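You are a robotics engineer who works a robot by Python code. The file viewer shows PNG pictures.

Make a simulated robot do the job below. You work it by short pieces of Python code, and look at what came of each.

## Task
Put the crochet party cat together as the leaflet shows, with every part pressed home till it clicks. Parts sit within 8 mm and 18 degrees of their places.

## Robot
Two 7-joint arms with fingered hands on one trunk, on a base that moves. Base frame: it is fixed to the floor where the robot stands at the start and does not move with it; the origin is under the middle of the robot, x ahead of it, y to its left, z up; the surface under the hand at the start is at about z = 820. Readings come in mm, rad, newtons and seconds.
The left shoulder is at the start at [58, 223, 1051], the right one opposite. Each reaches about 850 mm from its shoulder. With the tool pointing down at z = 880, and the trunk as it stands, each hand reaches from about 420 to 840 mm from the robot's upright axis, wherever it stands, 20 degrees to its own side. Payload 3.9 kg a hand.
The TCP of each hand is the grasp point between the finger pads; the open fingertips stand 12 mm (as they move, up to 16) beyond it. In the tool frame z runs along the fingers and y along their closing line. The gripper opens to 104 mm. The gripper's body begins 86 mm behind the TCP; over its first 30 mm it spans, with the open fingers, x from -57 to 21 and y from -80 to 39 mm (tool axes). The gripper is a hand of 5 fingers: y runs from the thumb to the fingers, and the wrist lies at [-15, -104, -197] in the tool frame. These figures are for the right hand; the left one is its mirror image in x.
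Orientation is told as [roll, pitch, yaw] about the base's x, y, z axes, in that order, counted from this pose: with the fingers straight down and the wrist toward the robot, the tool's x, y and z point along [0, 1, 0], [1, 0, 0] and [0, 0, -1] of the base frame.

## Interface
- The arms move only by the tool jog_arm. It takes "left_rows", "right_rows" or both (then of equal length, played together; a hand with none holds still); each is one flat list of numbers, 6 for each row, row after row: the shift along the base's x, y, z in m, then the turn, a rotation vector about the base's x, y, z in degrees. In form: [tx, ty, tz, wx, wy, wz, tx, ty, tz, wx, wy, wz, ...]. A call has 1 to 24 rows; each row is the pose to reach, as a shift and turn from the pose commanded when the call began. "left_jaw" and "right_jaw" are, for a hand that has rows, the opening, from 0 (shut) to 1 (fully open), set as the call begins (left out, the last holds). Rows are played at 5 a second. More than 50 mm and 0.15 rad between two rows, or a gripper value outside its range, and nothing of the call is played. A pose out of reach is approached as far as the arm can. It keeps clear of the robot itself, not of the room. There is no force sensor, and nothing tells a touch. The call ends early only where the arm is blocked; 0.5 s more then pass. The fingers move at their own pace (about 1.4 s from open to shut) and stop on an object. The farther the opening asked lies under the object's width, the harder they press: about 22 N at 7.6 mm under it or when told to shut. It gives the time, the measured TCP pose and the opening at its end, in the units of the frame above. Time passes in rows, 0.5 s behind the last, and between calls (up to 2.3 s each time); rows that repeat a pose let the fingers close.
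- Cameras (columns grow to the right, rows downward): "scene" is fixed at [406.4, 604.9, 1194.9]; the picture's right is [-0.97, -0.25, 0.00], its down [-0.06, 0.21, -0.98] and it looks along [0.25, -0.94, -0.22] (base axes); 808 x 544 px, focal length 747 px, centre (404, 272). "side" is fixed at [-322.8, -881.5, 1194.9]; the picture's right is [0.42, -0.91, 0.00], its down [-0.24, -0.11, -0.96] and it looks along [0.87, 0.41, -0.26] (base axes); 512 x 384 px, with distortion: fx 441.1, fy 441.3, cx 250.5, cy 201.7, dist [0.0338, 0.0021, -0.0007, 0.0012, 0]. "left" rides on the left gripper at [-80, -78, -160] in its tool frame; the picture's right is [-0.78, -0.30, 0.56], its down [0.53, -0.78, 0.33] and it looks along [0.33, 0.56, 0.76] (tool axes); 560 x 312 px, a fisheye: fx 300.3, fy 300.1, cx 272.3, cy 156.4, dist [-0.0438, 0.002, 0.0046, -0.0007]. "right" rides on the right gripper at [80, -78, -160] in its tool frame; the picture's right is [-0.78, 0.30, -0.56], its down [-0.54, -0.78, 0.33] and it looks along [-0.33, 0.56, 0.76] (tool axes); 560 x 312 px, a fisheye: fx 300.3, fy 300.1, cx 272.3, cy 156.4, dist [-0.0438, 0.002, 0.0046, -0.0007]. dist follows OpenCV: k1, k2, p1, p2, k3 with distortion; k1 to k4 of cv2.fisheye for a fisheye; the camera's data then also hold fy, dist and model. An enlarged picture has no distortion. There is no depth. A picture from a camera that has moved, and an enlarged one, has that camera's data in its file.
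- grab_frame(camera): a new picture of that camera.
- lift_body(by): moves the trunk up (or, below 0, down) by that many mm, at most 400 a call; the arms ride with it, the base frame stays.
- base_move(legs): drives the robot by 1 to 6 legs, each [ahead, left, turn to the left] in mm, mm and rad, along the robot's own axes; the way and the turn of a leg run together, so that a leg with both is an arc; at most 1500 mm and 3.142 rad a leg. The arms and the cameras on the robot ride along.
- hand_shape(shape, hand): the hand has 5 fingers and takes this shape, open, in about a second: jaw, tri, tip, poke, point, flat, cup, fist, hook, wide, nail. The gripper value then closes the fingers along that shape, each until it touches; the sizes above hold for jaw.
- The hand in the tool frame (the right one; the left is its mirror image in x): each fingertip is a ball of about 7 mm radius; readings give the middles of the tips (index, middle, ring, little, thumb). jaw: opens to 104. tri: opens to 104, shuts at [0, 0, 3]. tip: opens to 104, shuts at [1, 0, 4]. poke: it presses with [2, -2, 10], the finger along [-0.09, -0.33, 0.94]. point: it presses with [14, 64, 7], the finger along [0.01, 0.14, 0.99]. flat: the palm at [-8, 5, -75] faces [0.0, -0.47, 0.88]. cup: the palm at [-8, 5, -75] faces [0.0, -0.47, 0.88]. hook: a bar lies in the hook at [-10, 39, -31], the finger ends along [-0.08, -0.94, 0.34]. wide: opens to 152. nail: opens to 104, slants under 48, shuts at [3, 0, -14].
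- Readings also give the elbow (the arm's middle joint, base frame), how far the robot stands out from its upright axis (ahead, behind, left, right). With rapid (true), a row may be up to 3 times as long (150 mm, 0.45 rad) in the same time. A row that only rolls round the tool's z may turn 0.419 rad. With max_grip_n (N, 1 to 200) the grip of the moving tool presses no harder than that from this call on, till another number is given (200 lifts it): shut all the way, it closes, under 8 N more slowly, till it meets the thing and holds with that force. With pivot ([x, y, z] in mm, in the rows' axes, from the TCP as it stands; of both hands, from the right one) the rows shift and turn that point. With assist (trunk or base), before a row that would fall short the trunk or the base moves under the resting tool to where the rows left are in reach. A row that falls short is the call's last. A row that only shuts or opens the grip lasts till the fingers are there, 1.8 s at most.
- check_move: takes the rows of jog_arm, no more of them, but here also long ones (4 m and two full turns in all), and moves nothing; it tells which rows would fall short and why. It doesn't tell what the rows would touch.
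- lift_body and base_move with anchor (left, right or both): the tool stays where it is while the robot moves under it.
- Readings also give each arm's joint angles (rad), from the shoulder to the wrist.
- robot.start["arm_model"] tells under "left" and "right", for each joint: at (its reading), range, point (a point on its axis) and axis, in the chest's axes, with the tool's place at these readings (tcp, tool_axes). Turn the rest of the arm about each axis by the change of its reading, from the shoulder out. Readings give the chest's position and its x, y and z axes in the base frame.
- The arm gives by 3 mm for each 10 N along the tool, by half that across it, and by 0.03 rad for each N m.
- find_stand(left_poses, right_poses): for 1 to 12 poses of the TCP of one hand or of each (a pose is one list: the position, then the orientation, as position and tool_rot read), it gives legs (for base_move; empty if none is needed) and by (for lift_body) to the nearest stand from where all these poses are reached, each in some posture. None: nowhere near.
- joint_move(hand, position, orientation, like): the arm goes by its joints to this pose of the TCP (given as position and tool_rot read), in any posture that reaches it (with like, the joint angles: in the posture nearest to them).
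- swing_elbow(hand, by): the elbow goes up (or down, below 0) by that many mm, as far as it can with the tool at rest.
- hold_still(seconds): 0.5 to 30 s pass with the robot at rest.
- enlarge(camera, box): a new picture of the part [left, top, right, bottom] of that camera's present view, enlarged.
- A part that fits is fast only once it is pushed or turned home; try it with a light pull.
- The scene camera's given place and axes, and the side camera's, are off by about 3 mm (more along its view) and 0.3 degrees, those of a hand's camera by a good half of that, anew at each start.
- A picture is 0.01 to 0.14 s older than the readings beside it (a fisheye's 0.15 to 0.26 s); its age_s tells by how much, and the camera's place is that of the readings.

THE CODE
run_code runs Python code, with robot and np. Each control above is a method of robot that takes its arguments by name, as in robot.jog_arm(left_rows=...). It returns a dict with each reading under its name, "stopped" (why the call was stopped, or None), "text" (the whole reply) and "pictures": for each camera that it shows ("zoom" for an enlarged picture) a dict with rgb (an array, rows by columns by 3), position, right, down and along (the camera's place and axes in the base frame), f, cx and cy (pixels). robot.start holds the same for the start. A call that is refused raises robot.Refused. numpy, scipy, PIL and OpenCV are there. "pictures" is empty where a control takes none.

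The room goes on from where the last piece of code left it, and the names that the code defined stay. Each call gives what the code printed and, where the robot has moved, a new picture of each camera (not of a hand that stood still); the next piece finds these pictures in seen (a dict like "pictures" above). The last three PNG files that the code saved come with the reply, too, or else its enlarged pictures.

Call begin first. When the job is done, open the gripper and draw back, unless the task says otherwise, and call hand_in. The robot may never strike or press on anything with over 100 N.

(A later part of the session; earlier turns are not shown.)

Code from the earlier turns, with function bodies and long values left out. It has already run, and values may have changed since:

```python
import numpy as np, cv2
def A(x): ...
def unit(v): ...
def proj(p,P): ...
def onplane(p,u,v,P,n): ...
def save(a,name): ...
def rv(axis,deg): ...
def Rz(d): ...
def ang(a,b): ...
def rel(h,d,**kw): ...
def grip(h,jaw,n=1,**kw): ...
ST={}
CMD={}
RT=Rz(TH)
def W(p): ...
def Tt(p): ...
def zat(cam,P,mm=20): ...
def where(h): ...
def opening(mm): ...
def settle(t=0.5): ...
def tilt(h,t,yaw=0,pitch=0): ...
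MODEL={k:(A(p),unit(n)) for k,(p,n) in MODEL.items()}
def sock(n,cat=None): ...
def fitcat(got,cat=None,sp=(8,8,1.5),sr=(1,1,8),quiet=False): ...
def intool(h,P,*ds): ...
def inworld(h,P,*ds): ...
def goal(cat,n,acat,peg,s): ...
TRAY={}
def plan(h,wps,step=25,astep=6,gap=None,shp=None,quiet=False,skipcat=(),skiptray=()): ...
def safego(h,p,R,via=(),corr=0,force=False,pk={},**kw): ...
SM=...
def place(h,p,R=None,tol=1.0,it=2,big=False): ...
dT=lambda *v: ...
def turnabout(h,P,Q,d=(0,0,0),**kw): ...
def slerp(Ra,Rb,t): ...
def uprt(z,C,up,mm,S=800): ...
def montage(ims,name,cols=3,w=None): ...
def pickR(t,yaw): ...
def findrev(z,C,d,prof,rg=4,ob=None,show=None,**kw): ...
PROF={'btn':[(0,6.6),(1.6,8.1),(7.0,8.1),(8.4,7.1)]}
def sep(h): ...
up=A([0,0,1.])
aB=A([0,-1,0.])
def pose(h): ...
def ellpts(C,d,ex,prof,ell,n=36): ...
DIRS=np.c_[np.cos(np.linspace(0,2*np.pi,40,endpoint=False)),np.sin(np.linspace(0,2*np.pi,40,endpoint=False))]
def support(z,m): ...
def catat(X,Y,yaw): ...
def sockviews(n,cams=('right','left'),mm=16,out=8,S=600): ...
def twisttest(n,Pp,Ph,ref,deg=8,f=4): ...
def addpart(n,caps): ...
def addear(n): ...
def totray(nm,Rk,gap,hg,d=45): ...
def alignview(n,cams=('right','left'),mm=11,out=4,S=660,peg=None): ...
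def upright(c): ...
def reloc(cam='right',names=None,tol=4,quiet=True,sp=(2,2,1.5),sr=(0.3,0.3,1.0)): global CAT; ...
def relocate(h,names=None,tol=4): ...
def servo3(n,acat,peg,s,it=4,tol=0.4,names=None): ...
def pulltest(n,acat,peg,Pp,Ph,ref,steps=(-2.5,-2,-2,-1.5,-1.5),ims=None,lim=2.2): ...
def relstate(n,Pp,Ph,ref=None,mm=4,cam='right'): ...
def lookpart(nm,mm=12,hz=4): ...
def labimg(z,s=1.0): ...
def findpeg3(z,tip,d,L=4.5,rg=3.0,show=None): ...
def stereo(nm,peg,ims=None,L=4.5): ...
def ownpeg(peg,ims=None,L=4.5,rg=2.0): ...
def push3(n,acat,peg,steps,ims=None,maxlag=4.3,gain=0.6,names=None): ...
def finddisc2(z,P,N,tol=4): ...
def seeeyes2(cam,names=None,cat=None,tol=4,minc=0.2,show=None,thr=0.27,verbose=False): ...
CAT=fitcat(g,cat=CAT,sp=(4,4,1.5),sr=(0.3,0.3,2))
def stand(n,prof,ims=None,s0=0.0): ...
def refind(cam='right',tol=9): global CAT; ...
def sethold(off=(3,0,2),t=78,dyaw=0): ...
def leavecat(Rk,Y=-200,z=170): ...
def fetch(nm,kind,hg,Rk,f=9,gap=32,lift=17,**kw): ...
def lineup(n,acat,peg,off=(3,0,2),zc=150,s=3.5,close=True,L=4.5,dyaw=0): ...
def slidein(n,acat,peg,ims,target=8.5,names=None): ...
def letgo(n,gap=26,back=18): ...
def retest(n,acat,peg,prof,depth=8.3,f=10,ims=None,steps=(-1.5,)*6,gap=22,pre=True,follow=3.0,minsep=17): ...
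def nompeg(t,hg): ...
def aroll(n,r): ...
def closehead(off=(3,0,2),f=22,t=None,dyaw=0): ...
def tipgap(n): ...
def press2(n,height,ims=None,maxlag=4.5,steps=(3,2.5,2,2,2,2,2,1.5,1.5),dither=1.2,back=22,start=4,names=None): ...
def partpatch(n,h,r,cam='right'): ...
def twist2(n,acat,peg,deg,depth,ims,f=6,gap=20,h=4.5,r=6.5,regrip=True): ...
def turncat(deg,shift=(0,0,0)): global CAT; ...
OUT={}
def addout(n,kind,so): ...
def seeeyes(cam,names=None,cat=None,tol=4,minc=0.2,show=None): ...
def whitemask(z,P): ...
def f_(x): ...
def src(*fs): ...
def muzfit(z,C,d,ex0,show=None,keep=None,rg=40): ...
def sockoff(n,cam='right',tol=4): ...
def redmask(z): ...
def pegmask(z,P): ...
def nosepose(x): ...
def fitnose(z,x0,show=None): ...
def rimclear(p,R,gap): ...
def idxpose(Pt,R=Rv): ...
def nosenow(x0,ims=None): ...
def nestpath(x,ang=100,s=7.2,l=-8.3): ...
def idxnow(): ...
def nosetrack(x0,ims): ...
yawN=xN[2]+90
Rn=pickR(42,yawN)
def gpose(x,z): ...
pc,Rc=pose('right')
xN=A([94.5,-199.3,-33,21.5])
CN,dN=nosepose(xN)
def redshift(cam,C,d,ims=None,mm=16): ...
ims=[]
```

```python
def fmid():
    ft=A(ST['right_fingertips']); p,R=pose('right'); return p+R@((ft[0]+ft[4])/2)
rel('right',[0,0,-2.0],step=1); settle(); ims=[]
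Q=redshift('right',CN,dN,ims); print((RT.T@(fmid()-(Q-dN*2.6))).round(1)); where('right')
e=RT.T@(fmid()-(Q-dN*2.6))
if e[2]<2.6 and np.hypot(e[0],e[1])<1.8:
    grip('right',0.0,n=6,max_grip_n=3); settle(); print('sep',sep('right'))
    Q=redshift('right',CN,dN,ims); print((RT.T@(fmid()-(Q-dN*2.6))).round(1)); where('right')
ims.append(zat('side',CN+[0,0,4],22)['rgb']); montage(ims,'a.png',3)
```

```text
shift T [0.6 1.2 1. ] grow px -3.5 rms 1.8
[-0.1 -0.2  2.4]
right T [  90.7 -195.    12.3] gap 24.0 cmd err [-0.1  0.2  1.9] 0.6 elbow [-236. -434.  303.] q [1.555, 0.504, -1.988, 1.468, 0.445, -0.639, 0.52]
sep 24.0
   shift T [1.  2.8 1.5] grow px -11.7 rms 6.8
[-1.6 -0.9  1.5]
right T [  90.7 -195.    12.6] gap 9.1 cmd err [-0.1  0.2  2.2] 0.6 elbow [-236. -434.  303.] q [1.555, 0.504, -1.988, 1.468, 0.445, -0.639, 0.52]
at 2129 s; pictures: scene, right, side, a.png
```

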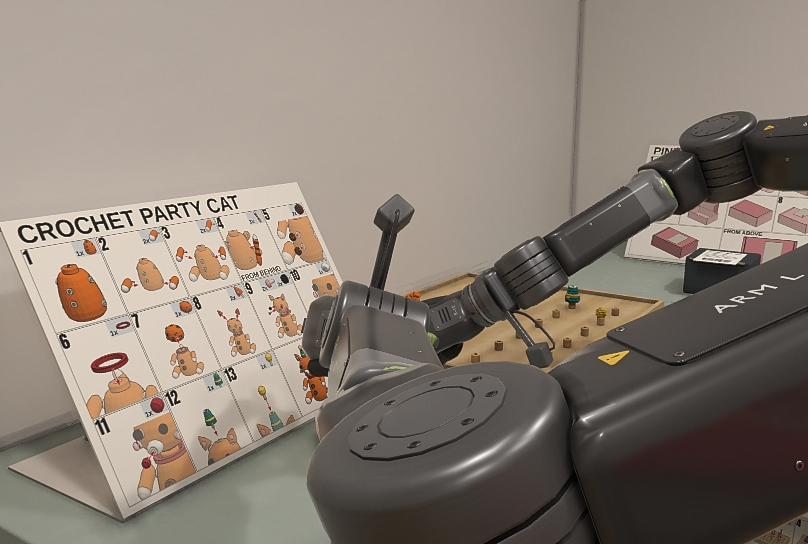

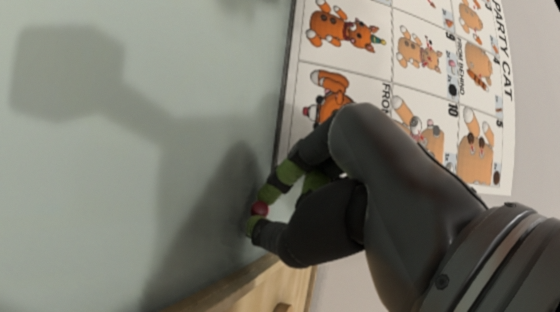

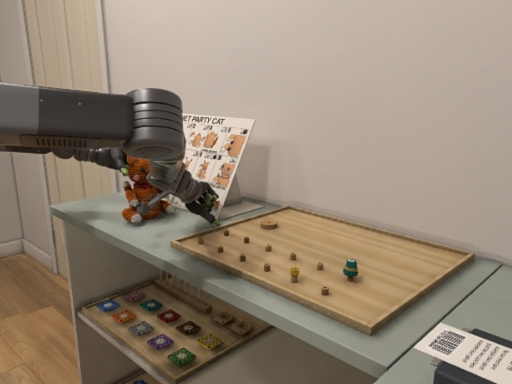

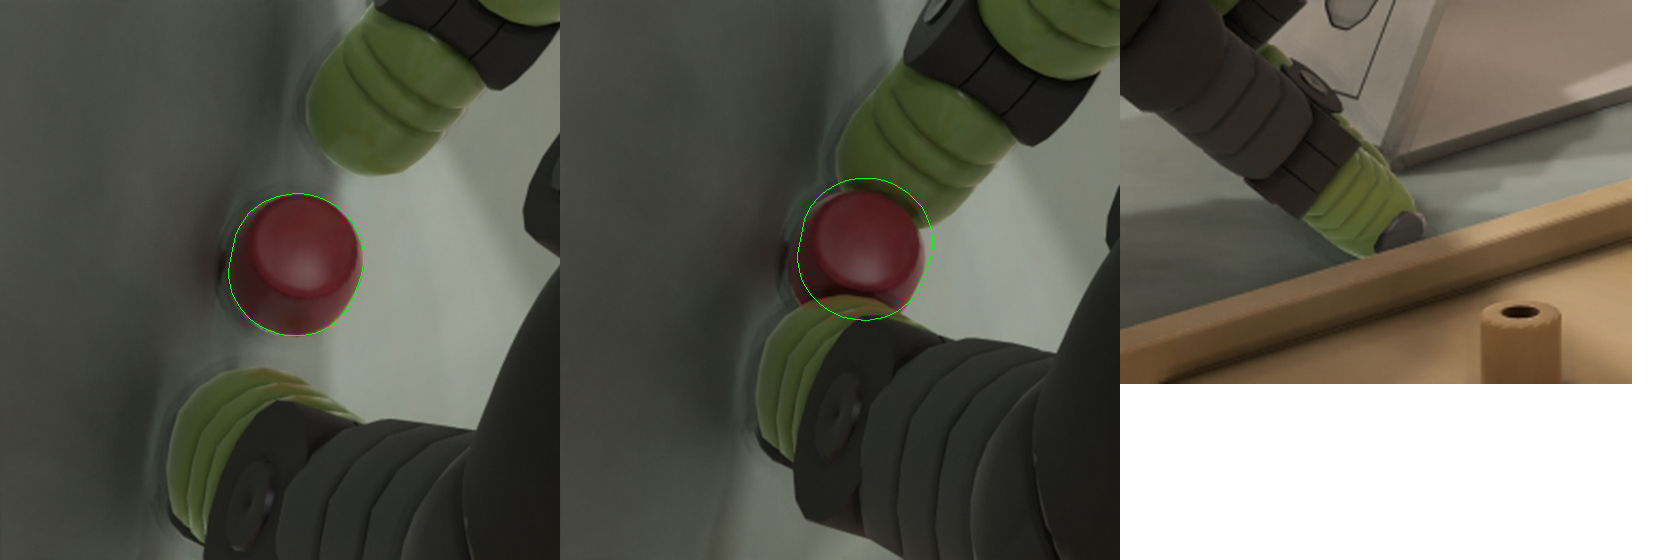

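```python
grip('right',0.0,n=1,max_grip_n=4.5); settle()
nz=intool('right',Q-dT(0.4,1.0,0.5),dN,unit(np.cross(dN,up)))
def nview():
    C,d,_=inworld('right',*nz); return zat('right',C-d*3,14)
v0=nview(); rel('right',[0,0,4],step=2); rel('right',[0,0,7],step=3.5); settle(); v1=nview(); s1=sep('right'); settle(1.5); v2=nview(); print(s1,sep('right'))
C,d,_=inworld('right',*nz)
montage([v0['rgb'],v1['rgb'],v2['rgb'],zat('side',C,22)['rgb']],'a.png',2,w=480)
```

```text
22.4 22.4
at 2134 s; pictures: scene, right, side, a.png
```

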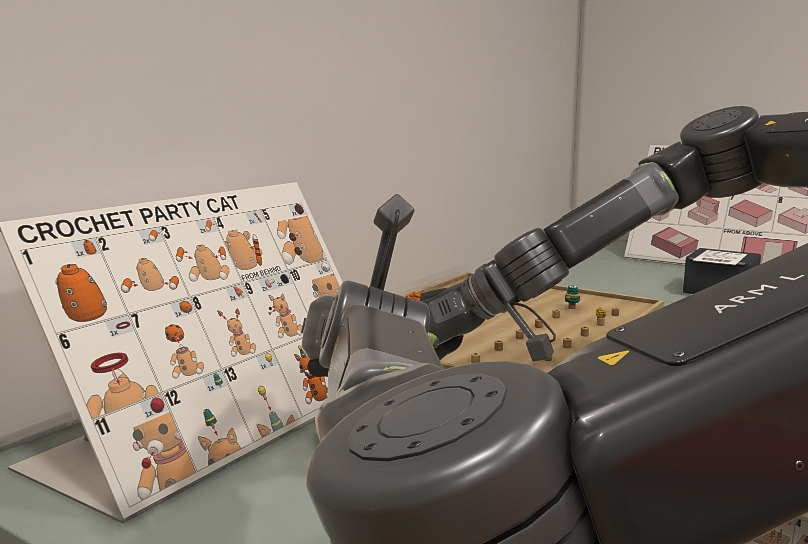

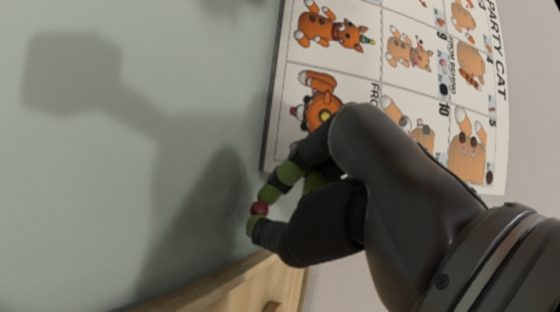

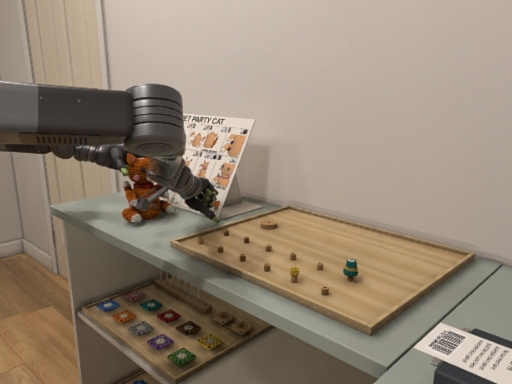

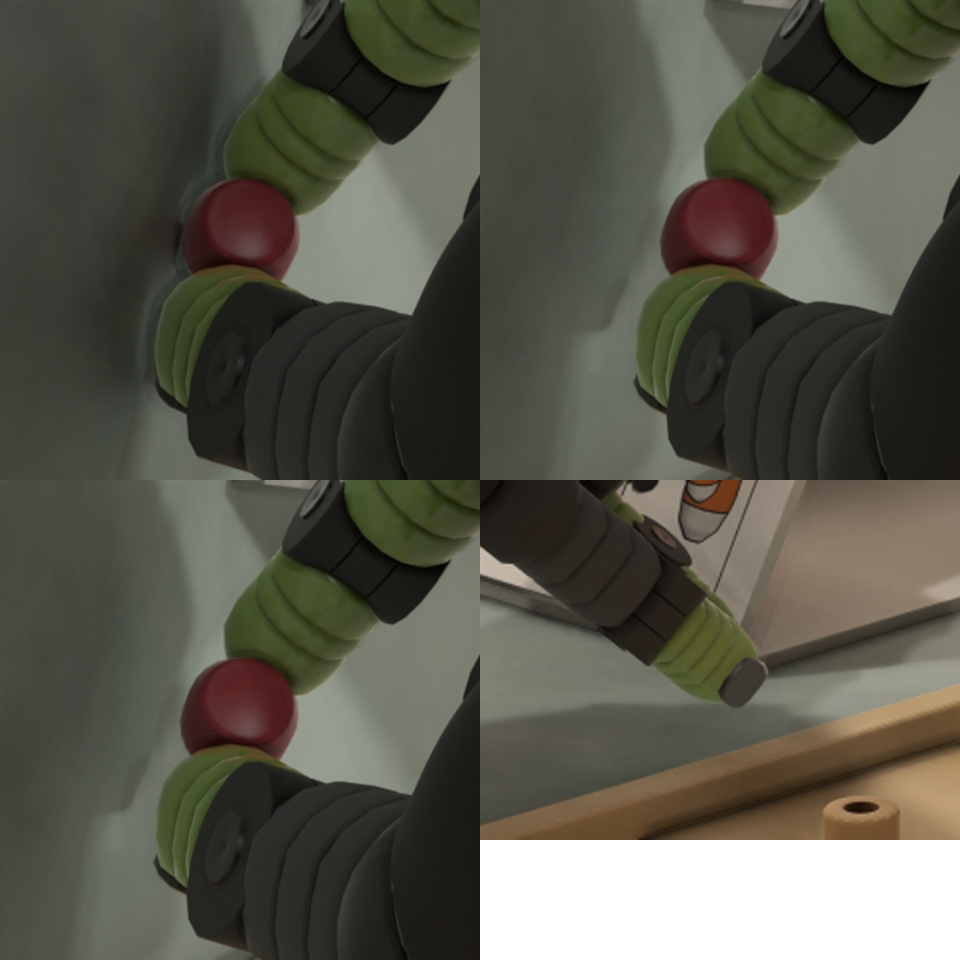

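```python
print(nz)
def uprightR(dt,yaw=0):
    Rb=tilt('right',np.degrees(np.arctan2(-dt[0],dt[2])),yaw); d=Rb@dt; ax=np.cross(d,-up)
    return (rv(unit(ax),ang(d,-up))@Rb) if np.linalg.norm(ax)>1e-6 else Rb
Rh=uprightR(nz[1]); CH=W([49,-429,21.0]); pc,Rc=pose('right')
ph=CH+up*20-Rh@nz[0]
safego('right',ph,Rh,via=[(W([80,-215,55]),Rc),(W([65,-320,62]),slerp(Rc,Rh,0.5)),(ph+up*15,Rh)],step=22,astep=7); where('right'); print(sep('right'))
C,d,_=inworld('right',*nz)
montage([zat('right',C,20)['rgb'],zat('side',C-up*8,20)['rgb'],zat('scene',C-up*8,20)['rgb']],'a.png',3)
```

```text
(array([0.18, 0.46, 7.91]), array([-0.45,  0.  ,  0.89]), array([-0., -1., -0.]))
right plan: err 0.0 margin 0.92 q6 -0.77 {'table': (28.5, 'f0t'), 'leaflet': (36.4, 'f0t')} elbow [-357. -534.  189.]
right T [  48.4 -433.9   49. ] gap 9.9 cmd err [-0.2 -1.1  1. ] 0.5 elbow [-347. -566.  308.] q [1.529, 1.042, -1.792, 1.215, 2.094, -0.576, 0.031]
23.6
at 2139 s; pictures: scene, right, side, a.png
```

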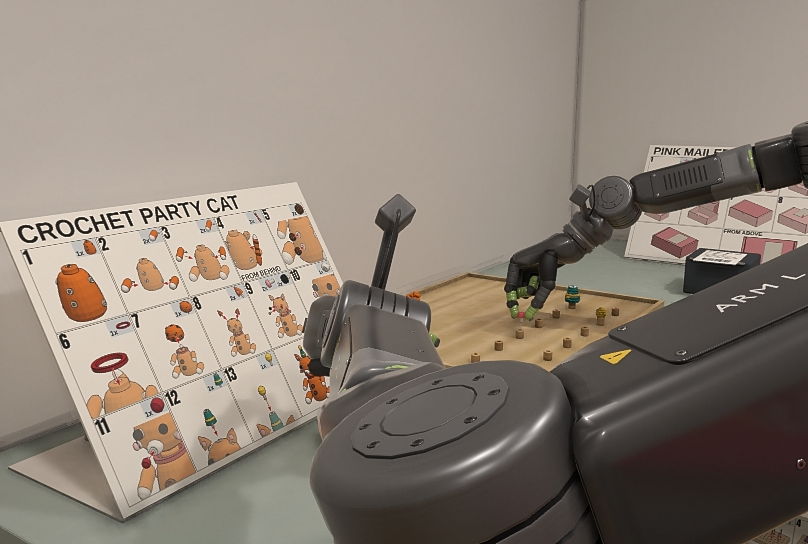

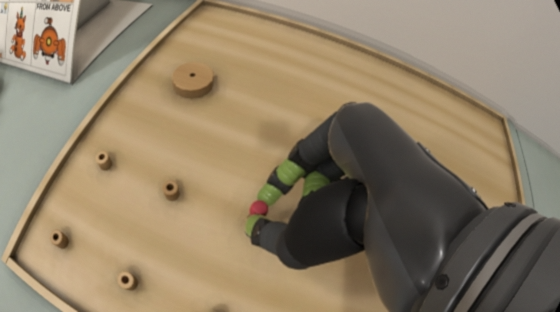

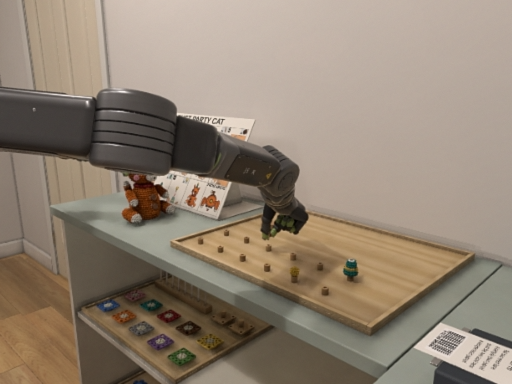

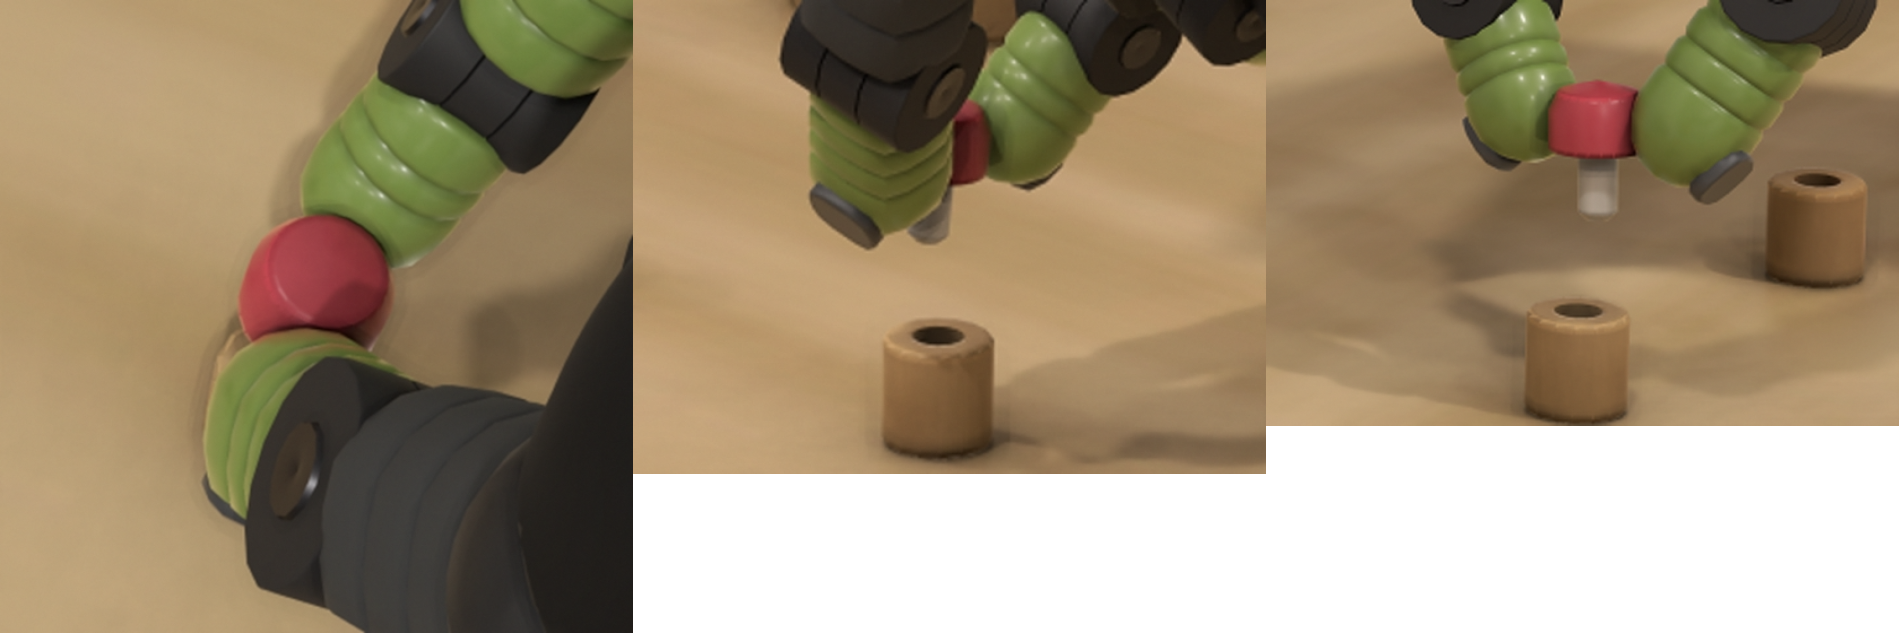

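```python
C,d,_=inworld('right',*nz); turnabout('right',C,Rz(-11),astep=5); settle()
npeg=(nz[0]+nz[1]*8.4,nz[1],nz[2])
def holderrel(CH,pg,ims=None,L=3.5,rg=3.0):
    tp,d,a=inworld('right',*pg); obs_=[]
    for cam in ['side','scene']:
        z=zat(cam,CH-[0,0,5],14); uv,gr=findrev(z,CH,up,PROF['holder'],rg=4)
        o=A(z['position']); sh=onplane(z,uv[0],uv[1],CH,unit(CH-o))-CH
        zp=zat(cam,tp+sh,12); uvp,sco=findpeg3(zp,tp+sh,d,L=L,rg=rg,show=ims)
        Q=onplane(zp,uvp[0],uvp[1],tp+sh,unit(tp+sh-o)); obs_.append((o-sh,unit(Q-o)))
    M=sum(np.eye(3)-np.outer(v,v) for o,v in obs_); X=np.linalg.solve(M,sum((np.eye(3)-np.outer(v,v))@o for o,v in obs_))
    print('tip vs hole',(RT.T@(X-CH)).round(2),'miss %.2f'%np.linalg.norm(np.cross(X-obs_[0][0],obs_[0][1])),'predicted',(RT.T@(tp-CH)).round(1))
    return X-CH,intool('right',X,d,a)
ims=[]; e,npeg=holderrel(CH,npeg,ims,rg=4)
tp=CH+e
ims+=[uprt(zat(c,tp+up*3,15),tp+up*3,up,11,S=330)['rgb'] for c in ('side','scene')]
montage(ims,'a.png',4)
```

```text
tip vs hole [-0.94 -1.48 12.33] miss 0.40 predicted [-0.2 -1.7 11.1]
at 2140 s; pictures: scene, right, side, a.png
```

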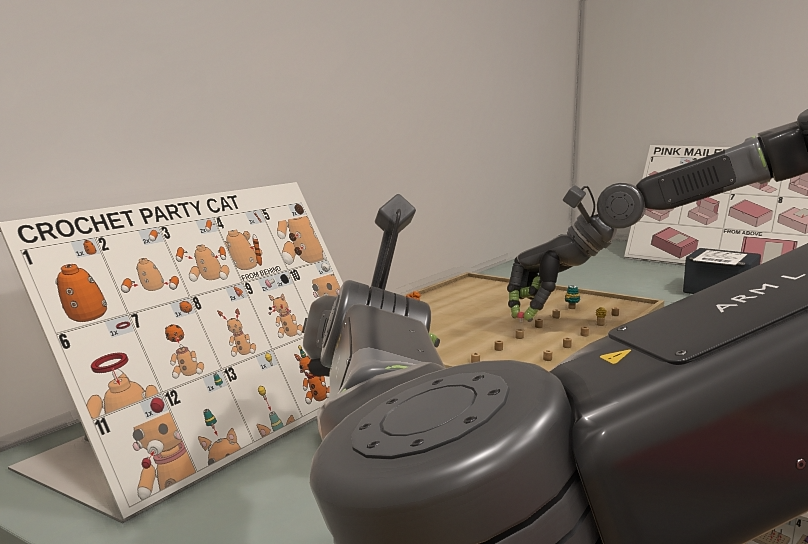

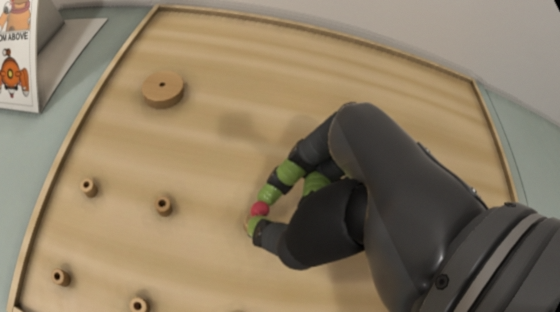

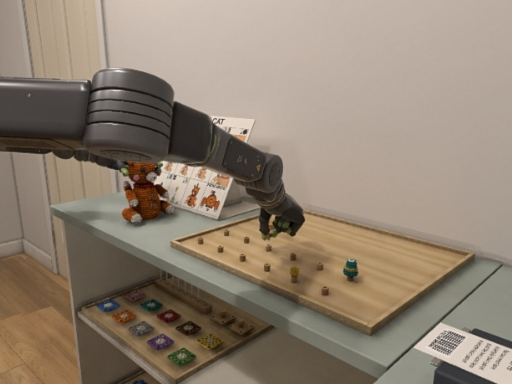

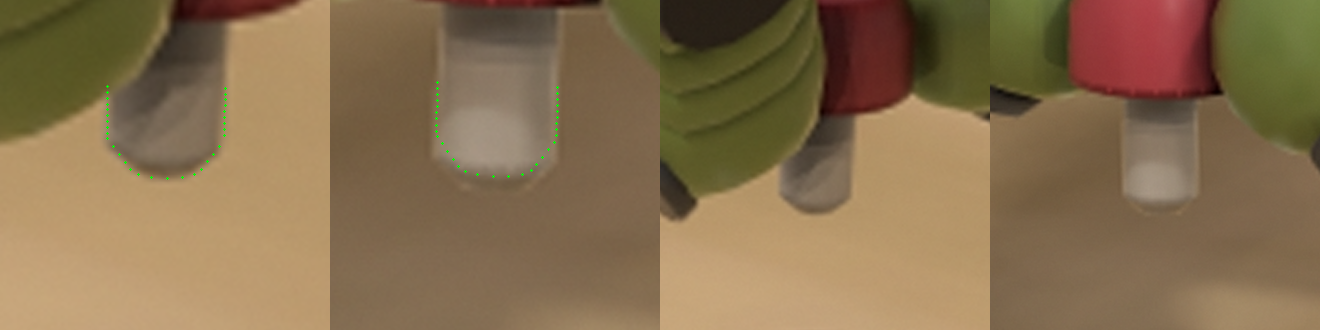

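```python
ims=[]
for k in range(5):
    tgt=2.2 if k else 4.0
    dd=-e+up*tgt; 
    if k>1: dd*=0.7
    rel('right',dd,step=2.5); settle(); ims=[]; e,npeg=holderrel(CH,npeg,ims,rg=2.5)
    if k and np.hypot(e[0],e[1])<0.55 and e[2]<3.2: break
ims+=[uprt(zat(c,CH+up*3,15),CH+up*3,up,11,S=440)['rgb'] for c in ('side','scene')]
montage(ims,'a.png',4); print(sep('right'))
```

```text
tip vs hole [0.59 1.42 4.08] miss 0.11 predicted [0.5 1.  4.3]
tip vs hole [-0.76 -0.09  1.54] miss 0.06 predicted [-0.5  0.5  3.8]
tip vs hole [-0.14  0.06  2.04] miss 0.10 predicted [-0.4 -0.3  0.2]
23.799999999999997
at 2144 s; pictures: scene, right, side, a.png
```

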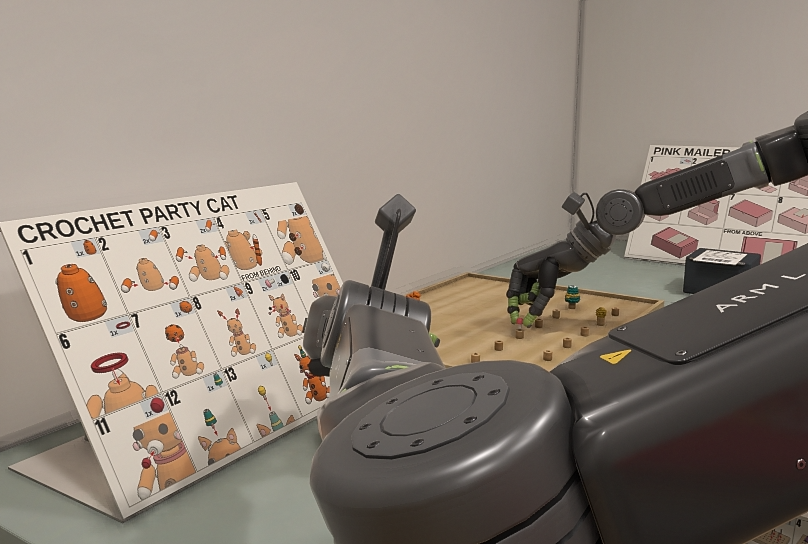

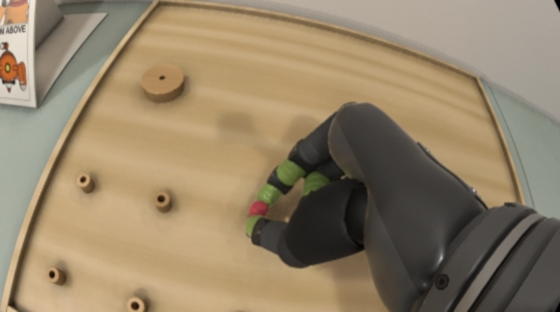

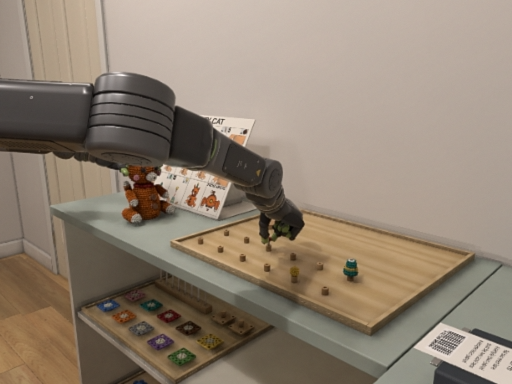

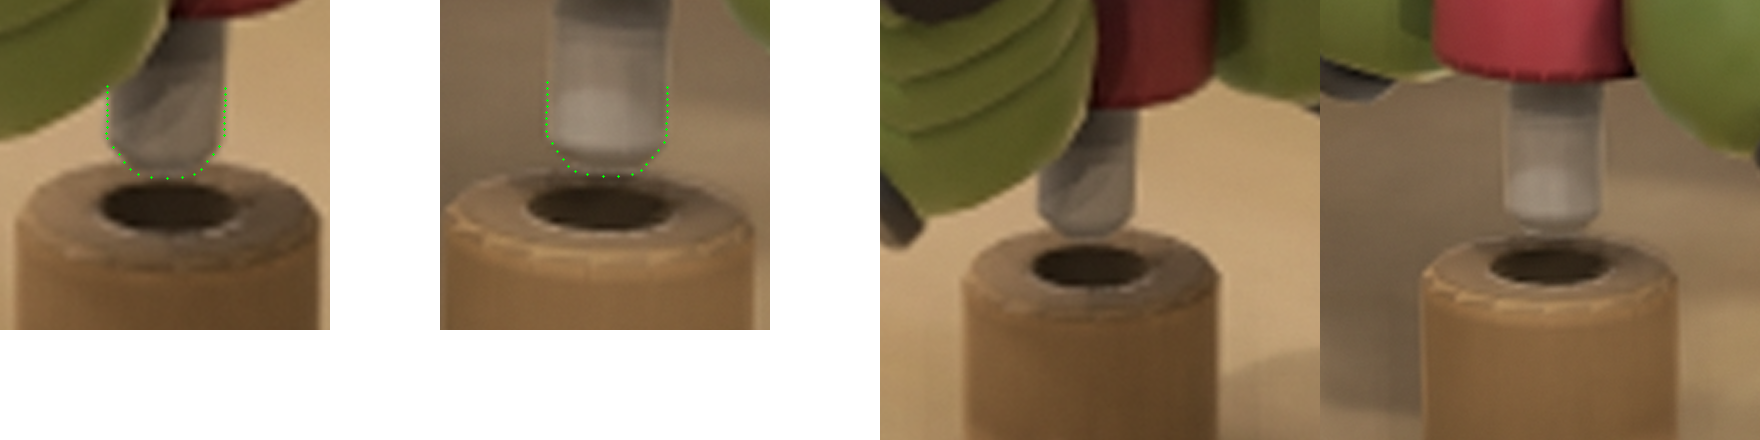

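```python
def hv(): return [uprt(zat(c,CH+up*3,15),CH+up*3,up,11,S=440)['rgb'] for c in ('side','scene')]
rel('right',[0,0,-4.0],step=2); settle(); where('right'); print(sep('right')); montage(hv(),'a.png',2)
```

```text
right T [  48.7 -432.    35.9] gap 9.1 cmd err [0.  0.4 1.7] 0.4 elbow [-348. -566.  324.] q [1.623, 1.049, -1.979, 1.333, 1.796, -0.403, 0.525]
23.799999999999997
at 2145 s; pictures: scene, right, side, a.png
```

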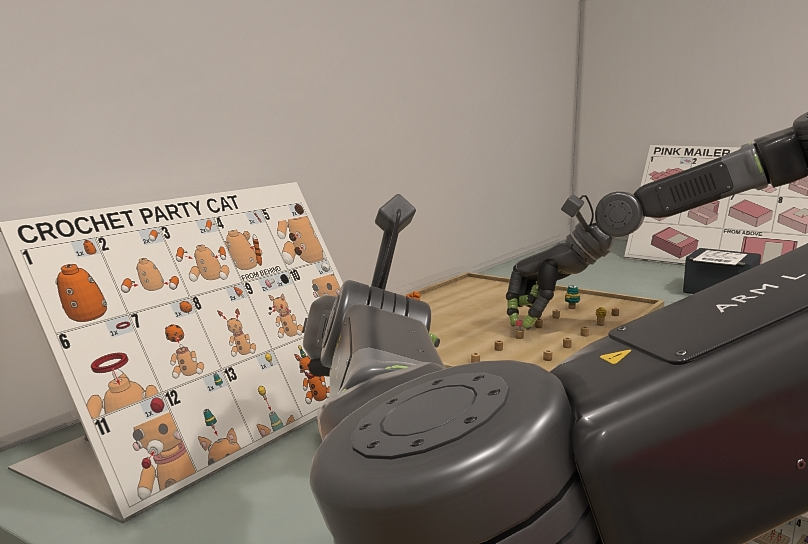

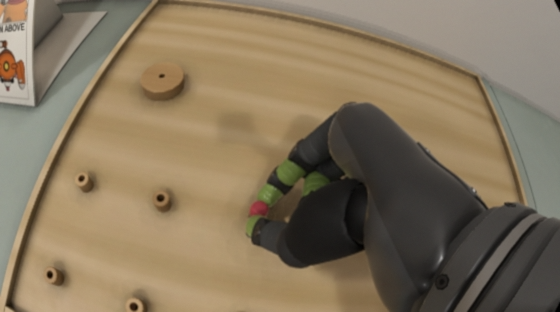

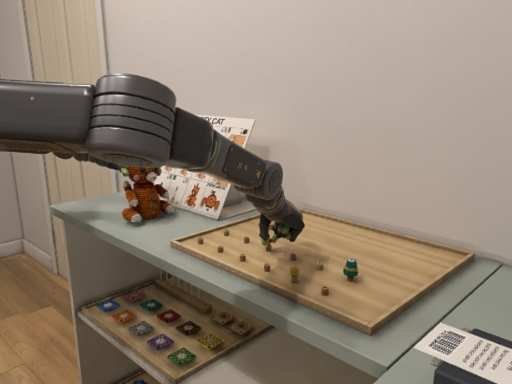

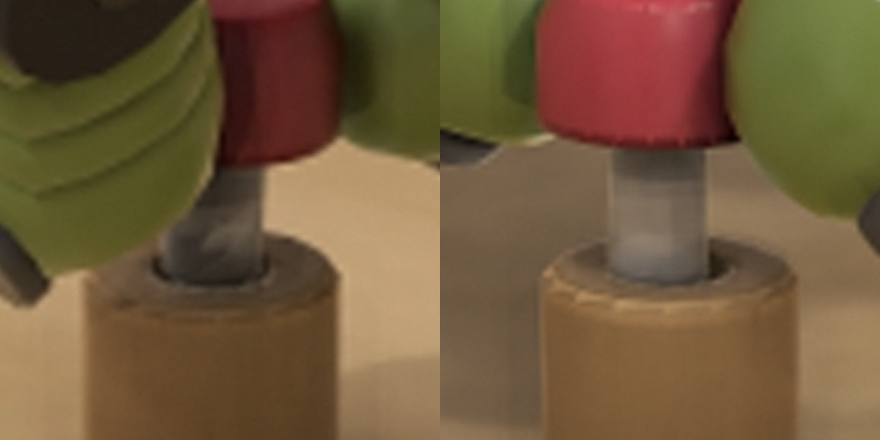

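```python
ims=[]
for k in range(2):
    rel('right',[0,0,-2.2],step=1.2); settle(); where('right'); print(sep('right')); ims+=hv()
    if (pose('right')[0]-CMD['right'][0])[2]>3.0: break
montage(ims,'a.png',4)
```

```text
right T [  49.5 -433.5   32.3] gap 9.1 cmd err [ 0.8 -1.1  0.3] 0.4 elbow [-348. -569.  320.] q [1.613, 1.045, -1.976, 1.326, 1.801, -0.4, 0.518]
23.799999999999997
right T [  47.8 -432.4   30.3] gap 9.1 cmd err [-0.9  0.1  0.5] 0.4 elbow [-346. -569.  320.] q [1.613, 1.047, -1.979, 1.332, 1.796, -0.394, 0.525]
23.799999999999997
at 2147 s; pictures: scene, right, side, a.png
```

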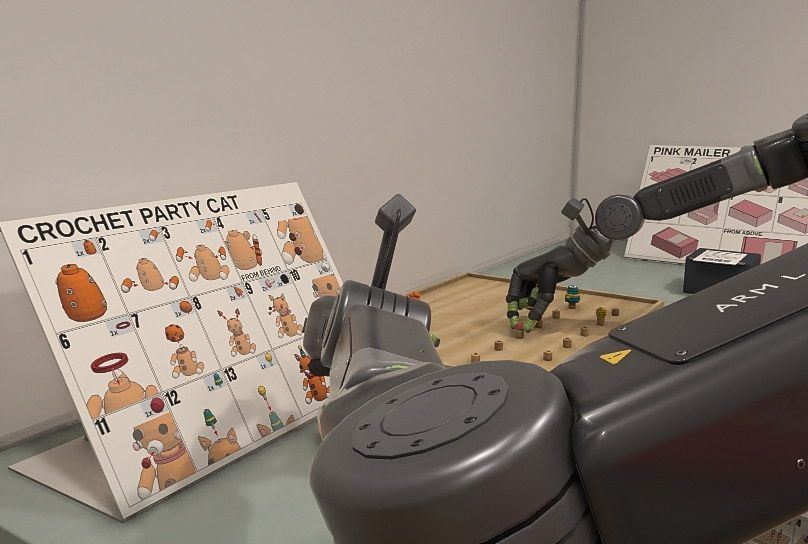

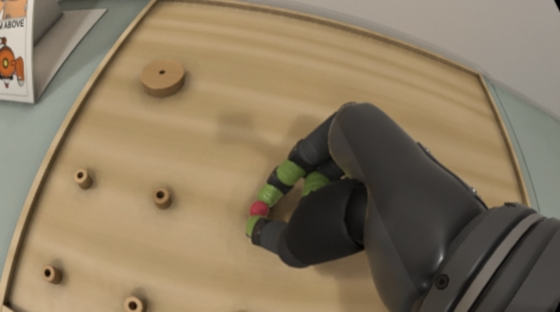

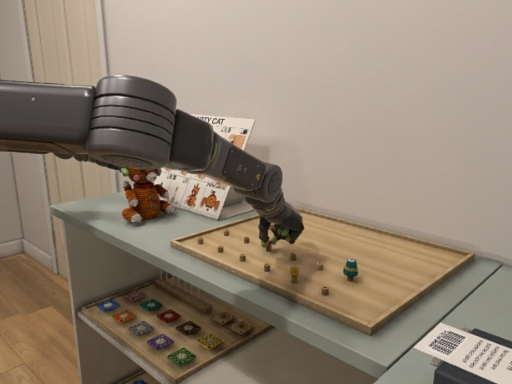

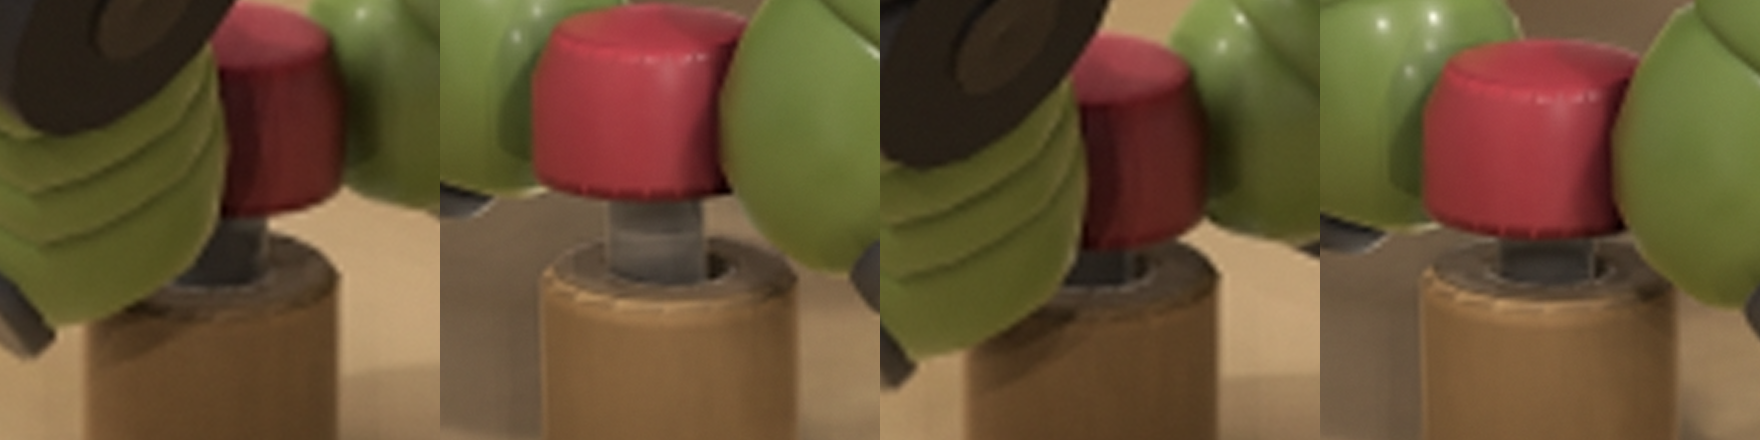

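```python
rel('right',[0,0,-2.0],step=1.0); settle()
grip('right',opening(26),n=3); settle(); rel('right',[0,0,10],step=4); rel('right',[0,0,25],step=8); settle()
SM['nose2']=(49,-429); montage(hv(),'a.png',2)
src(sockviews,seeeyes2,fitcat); print(OUT); print({k:(v[0].round(2),v[1].round(3)) for k,v in MODEL.items() if k in ('top','muz','nose','eyePo','eyeMo')})
```

```text
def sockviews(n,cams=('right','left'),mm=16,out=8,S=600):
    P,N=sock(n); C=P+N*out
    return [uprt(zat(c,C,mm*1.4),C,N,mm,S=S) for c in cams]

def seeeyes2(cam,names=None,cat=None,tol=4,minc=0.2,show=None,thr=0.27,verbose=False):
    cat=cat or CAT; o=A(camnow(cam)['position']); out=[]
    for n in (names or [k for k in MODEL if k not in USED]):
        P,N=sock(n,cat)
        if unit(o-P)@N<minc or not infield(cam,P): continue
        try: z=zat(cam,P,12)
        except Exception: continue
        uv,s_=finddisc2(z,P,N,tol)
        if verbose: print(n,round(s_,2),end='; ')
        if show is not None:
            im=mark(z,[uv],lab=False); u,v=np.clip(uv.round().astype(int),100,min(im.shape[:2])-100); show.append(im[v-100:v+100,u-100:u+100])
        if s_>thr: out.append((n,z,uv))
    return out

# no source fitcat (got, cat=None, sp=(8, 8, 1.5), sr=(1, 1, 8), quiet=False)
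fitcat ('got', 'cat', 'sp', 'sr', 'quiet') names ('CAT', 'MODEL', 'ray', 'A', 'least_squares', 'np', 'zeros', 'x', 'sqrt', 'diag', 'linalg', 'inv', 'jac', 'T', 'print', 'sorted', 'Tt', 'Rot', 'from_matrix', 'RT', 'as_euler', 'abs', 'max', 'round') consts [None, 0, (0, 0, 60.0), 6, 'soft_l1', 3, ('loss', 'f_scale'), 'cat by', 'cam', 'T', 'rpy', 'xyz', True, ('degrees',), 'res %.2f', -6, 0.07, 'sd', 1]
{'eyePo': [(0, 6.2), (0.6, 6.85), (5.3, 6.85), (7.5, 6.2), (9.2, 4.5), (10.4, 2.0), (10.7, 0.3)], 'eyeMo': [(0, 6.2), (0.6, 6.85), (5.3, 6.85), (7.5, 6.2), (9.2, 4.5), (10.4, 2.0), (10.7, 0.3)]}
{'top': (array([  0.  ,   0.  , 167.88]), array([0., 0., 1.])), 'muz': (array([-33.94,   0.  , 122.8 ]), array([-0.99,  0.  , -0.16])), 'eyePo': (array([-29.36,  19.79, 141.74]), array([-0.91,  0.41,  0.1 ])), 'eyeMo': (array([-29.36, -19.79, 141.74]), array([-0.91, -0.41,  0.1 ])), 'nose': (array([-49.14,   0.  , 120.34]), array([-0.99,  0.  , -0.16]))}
at 2154 s; pictures: scene, right, side, a.png
```

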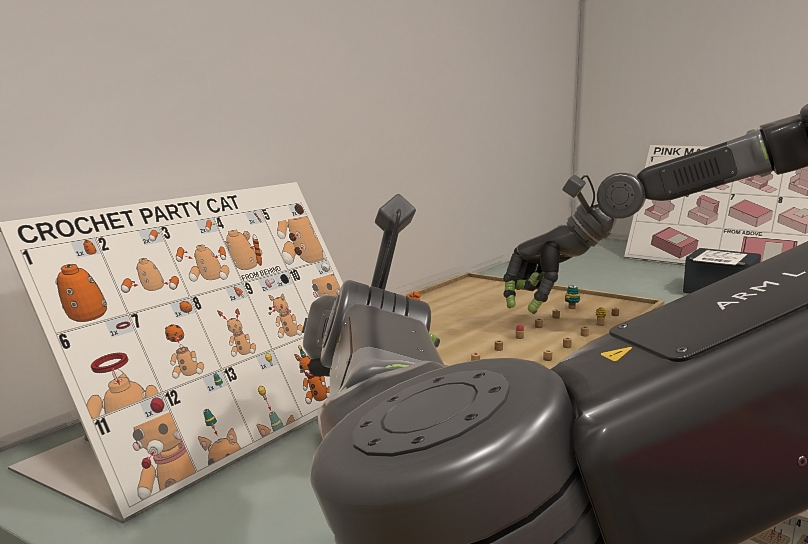

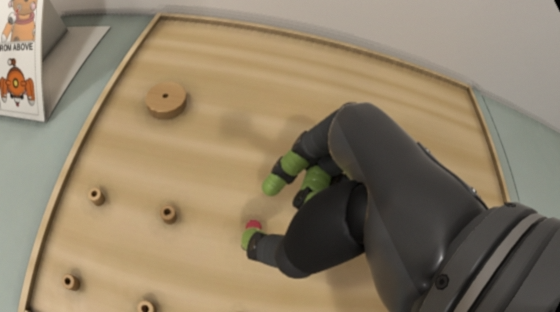

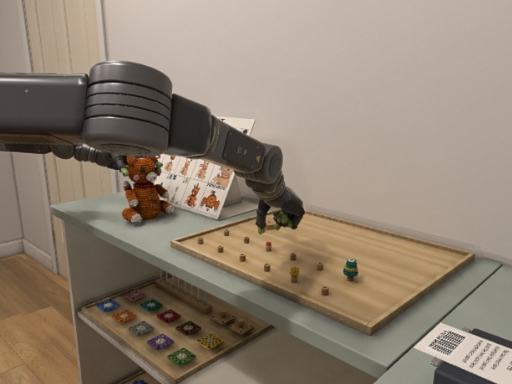

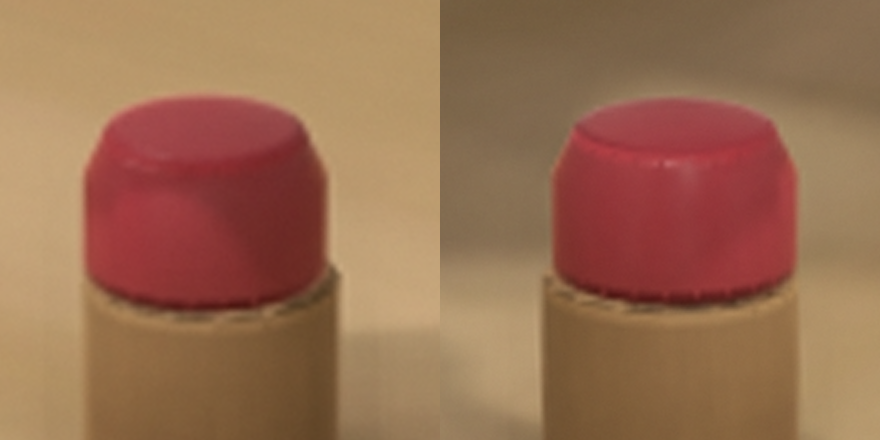

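```python
TRAY['nose2']=TRAY['pom'] if False else None; TRAY.pop('nose2')
print(TRAY)
OBS=[]
def survey():
    settle(); ims=[]; g=seeeyes('right',None,tol=5,minc=0.2,show=None); print([x[0] for x in g]); OBS.append(g)
pg35=nompeg(35,4)
p1,R1=goal(CAT,'nose',aB,nompeg(5,4),70); pc,Rc=pose('right')
safego('right',p1,R1,via=[(W([49,-400,130]),Rc),(W([25,-240,150]),slerp(Rc,R1,0.7))],step=30,astep=8); where('right'); survey()
save(zat('right',sock('nose')[0],50)['rgb'],'a.png')
```

```text
{'pom': [(array([ 397.67, -635.16,  832.  ]), array([ 397.67, -635.16,  854.2 ]), 8, 'pom')], 'hat': [(array([ 449.19, -729.  ,  832.  ]), array([ 449.19, -729.  ,  863.8 ]), 12, 'hat')]}
right plan: err 0.0 margin 0.59 q6 -0.68 {'table': (20.3, 'fore')} elbow [-373. -354.   51.]
right T [  13.  -136.6  104.6] gap 24.6 cmd err [ 0.1  0.4 -1.2] 0.2 elbow [-357. -448.  101.] q [0.641, 0.529, -0.677, 1.297, 2.457, -0.621, -0.096]
['nose', 'eyePo', 'eyeMo']
at 2158 s; pictures: scene, right, side, a.png
```

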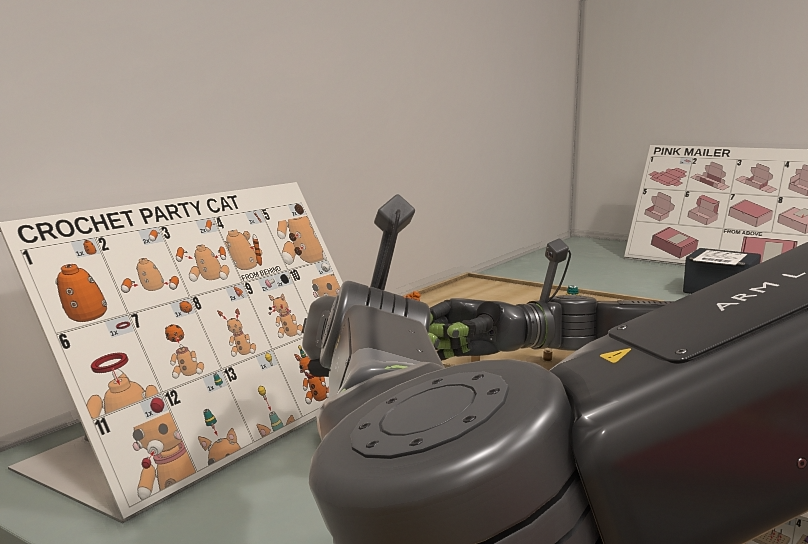

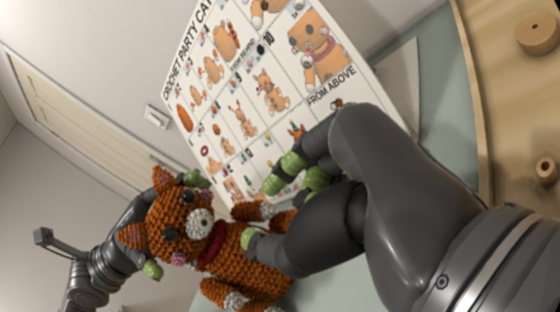

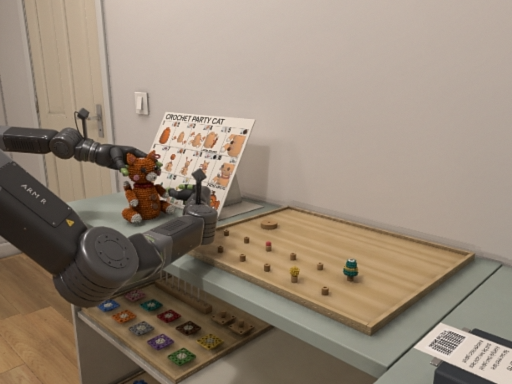

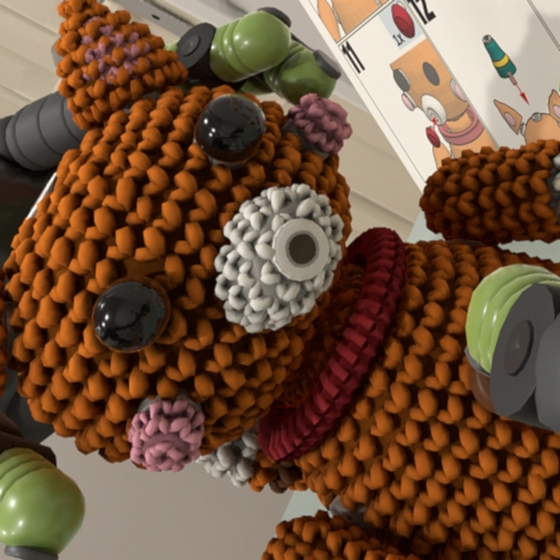

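```python
def sideobs(show=None):
    g=seeeyes2('side',['nose'],None,5,0.2,show)
    for n in OUT:
        P,N=sock(n); z=zat('side',P+N*4,14); uv,gr=findrev(z,P,N,OUT[n],rg=3.5,show=show); print(n,'grown %.2f'%gr); g.append((n,z,uv))
    return g
ims=[]; SO=sideobs(ims); ims.append(zat('side',sock('nose')[0],40)['rgb'])
for t,s in [(20,45),(35,25),(52,30)]:
    p1,R1=goal(CAT,'nose',aB,nompeg(t,4),s); safego('right',p1,R1,step=20,astep=6); where('right'); survey()
    ims.append(zat('side',sock('nose')[0],40)['rgb'])
montage(ims,'a.png',4,w=420)
```

```text
eyePo grown 0.16
eyeMo grown 0.03
right plan: err 0.0 margin 0.76 q6 -0.74 {'table': (38.5, 'fore')} elbow [-359. -405.   76.]
right T [  10.7 -113.1  111.1] gap 24.6 cmd err [ 0.3 -0.6  0.4] 0.2 elbow [-328. -485.  157.] q [0.848, 0.663, -0.977, 1.456, 2.217, -0.405, 0.19]
['nose', 'eyePo', 'eyeMo']
right plan: err 0.0 margin 0.95 q6 -0.51 {'cat': (31.3, 'f0t', 'muz')} elbow [-323. -456.  136.]
right T [  8.5 -92.3 113.5] gap 24.6 cmd err [ 0.1  0.2 -1.3] 0.4 elbow [-287. -498.  244.] q [1.265, 0.738, -1.503, 1.571, 1.85, -0.206, 0.712]
['top', 'nose', 'eyePo', 'eyeMo']
right plan: err 0.0 margin 0.88 q6 -0.37 {'cat': (32.8, 'f0t', 'muz')} elbow [-289. -478.  204.]
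right T [  7.6 -95.6 114.8] gap 24.6 cmd err [-1.2  1.2 -0. ] 0.2 elbow [-264. -490.  319.] q [1.6, 0.691, -1.827, 1.635, 1.283, -0.316, 1.349]
['top', 'nose', 'eyePo', 'eyeMo']
at 2165 s; pictures: scene, right, side, a.png
```

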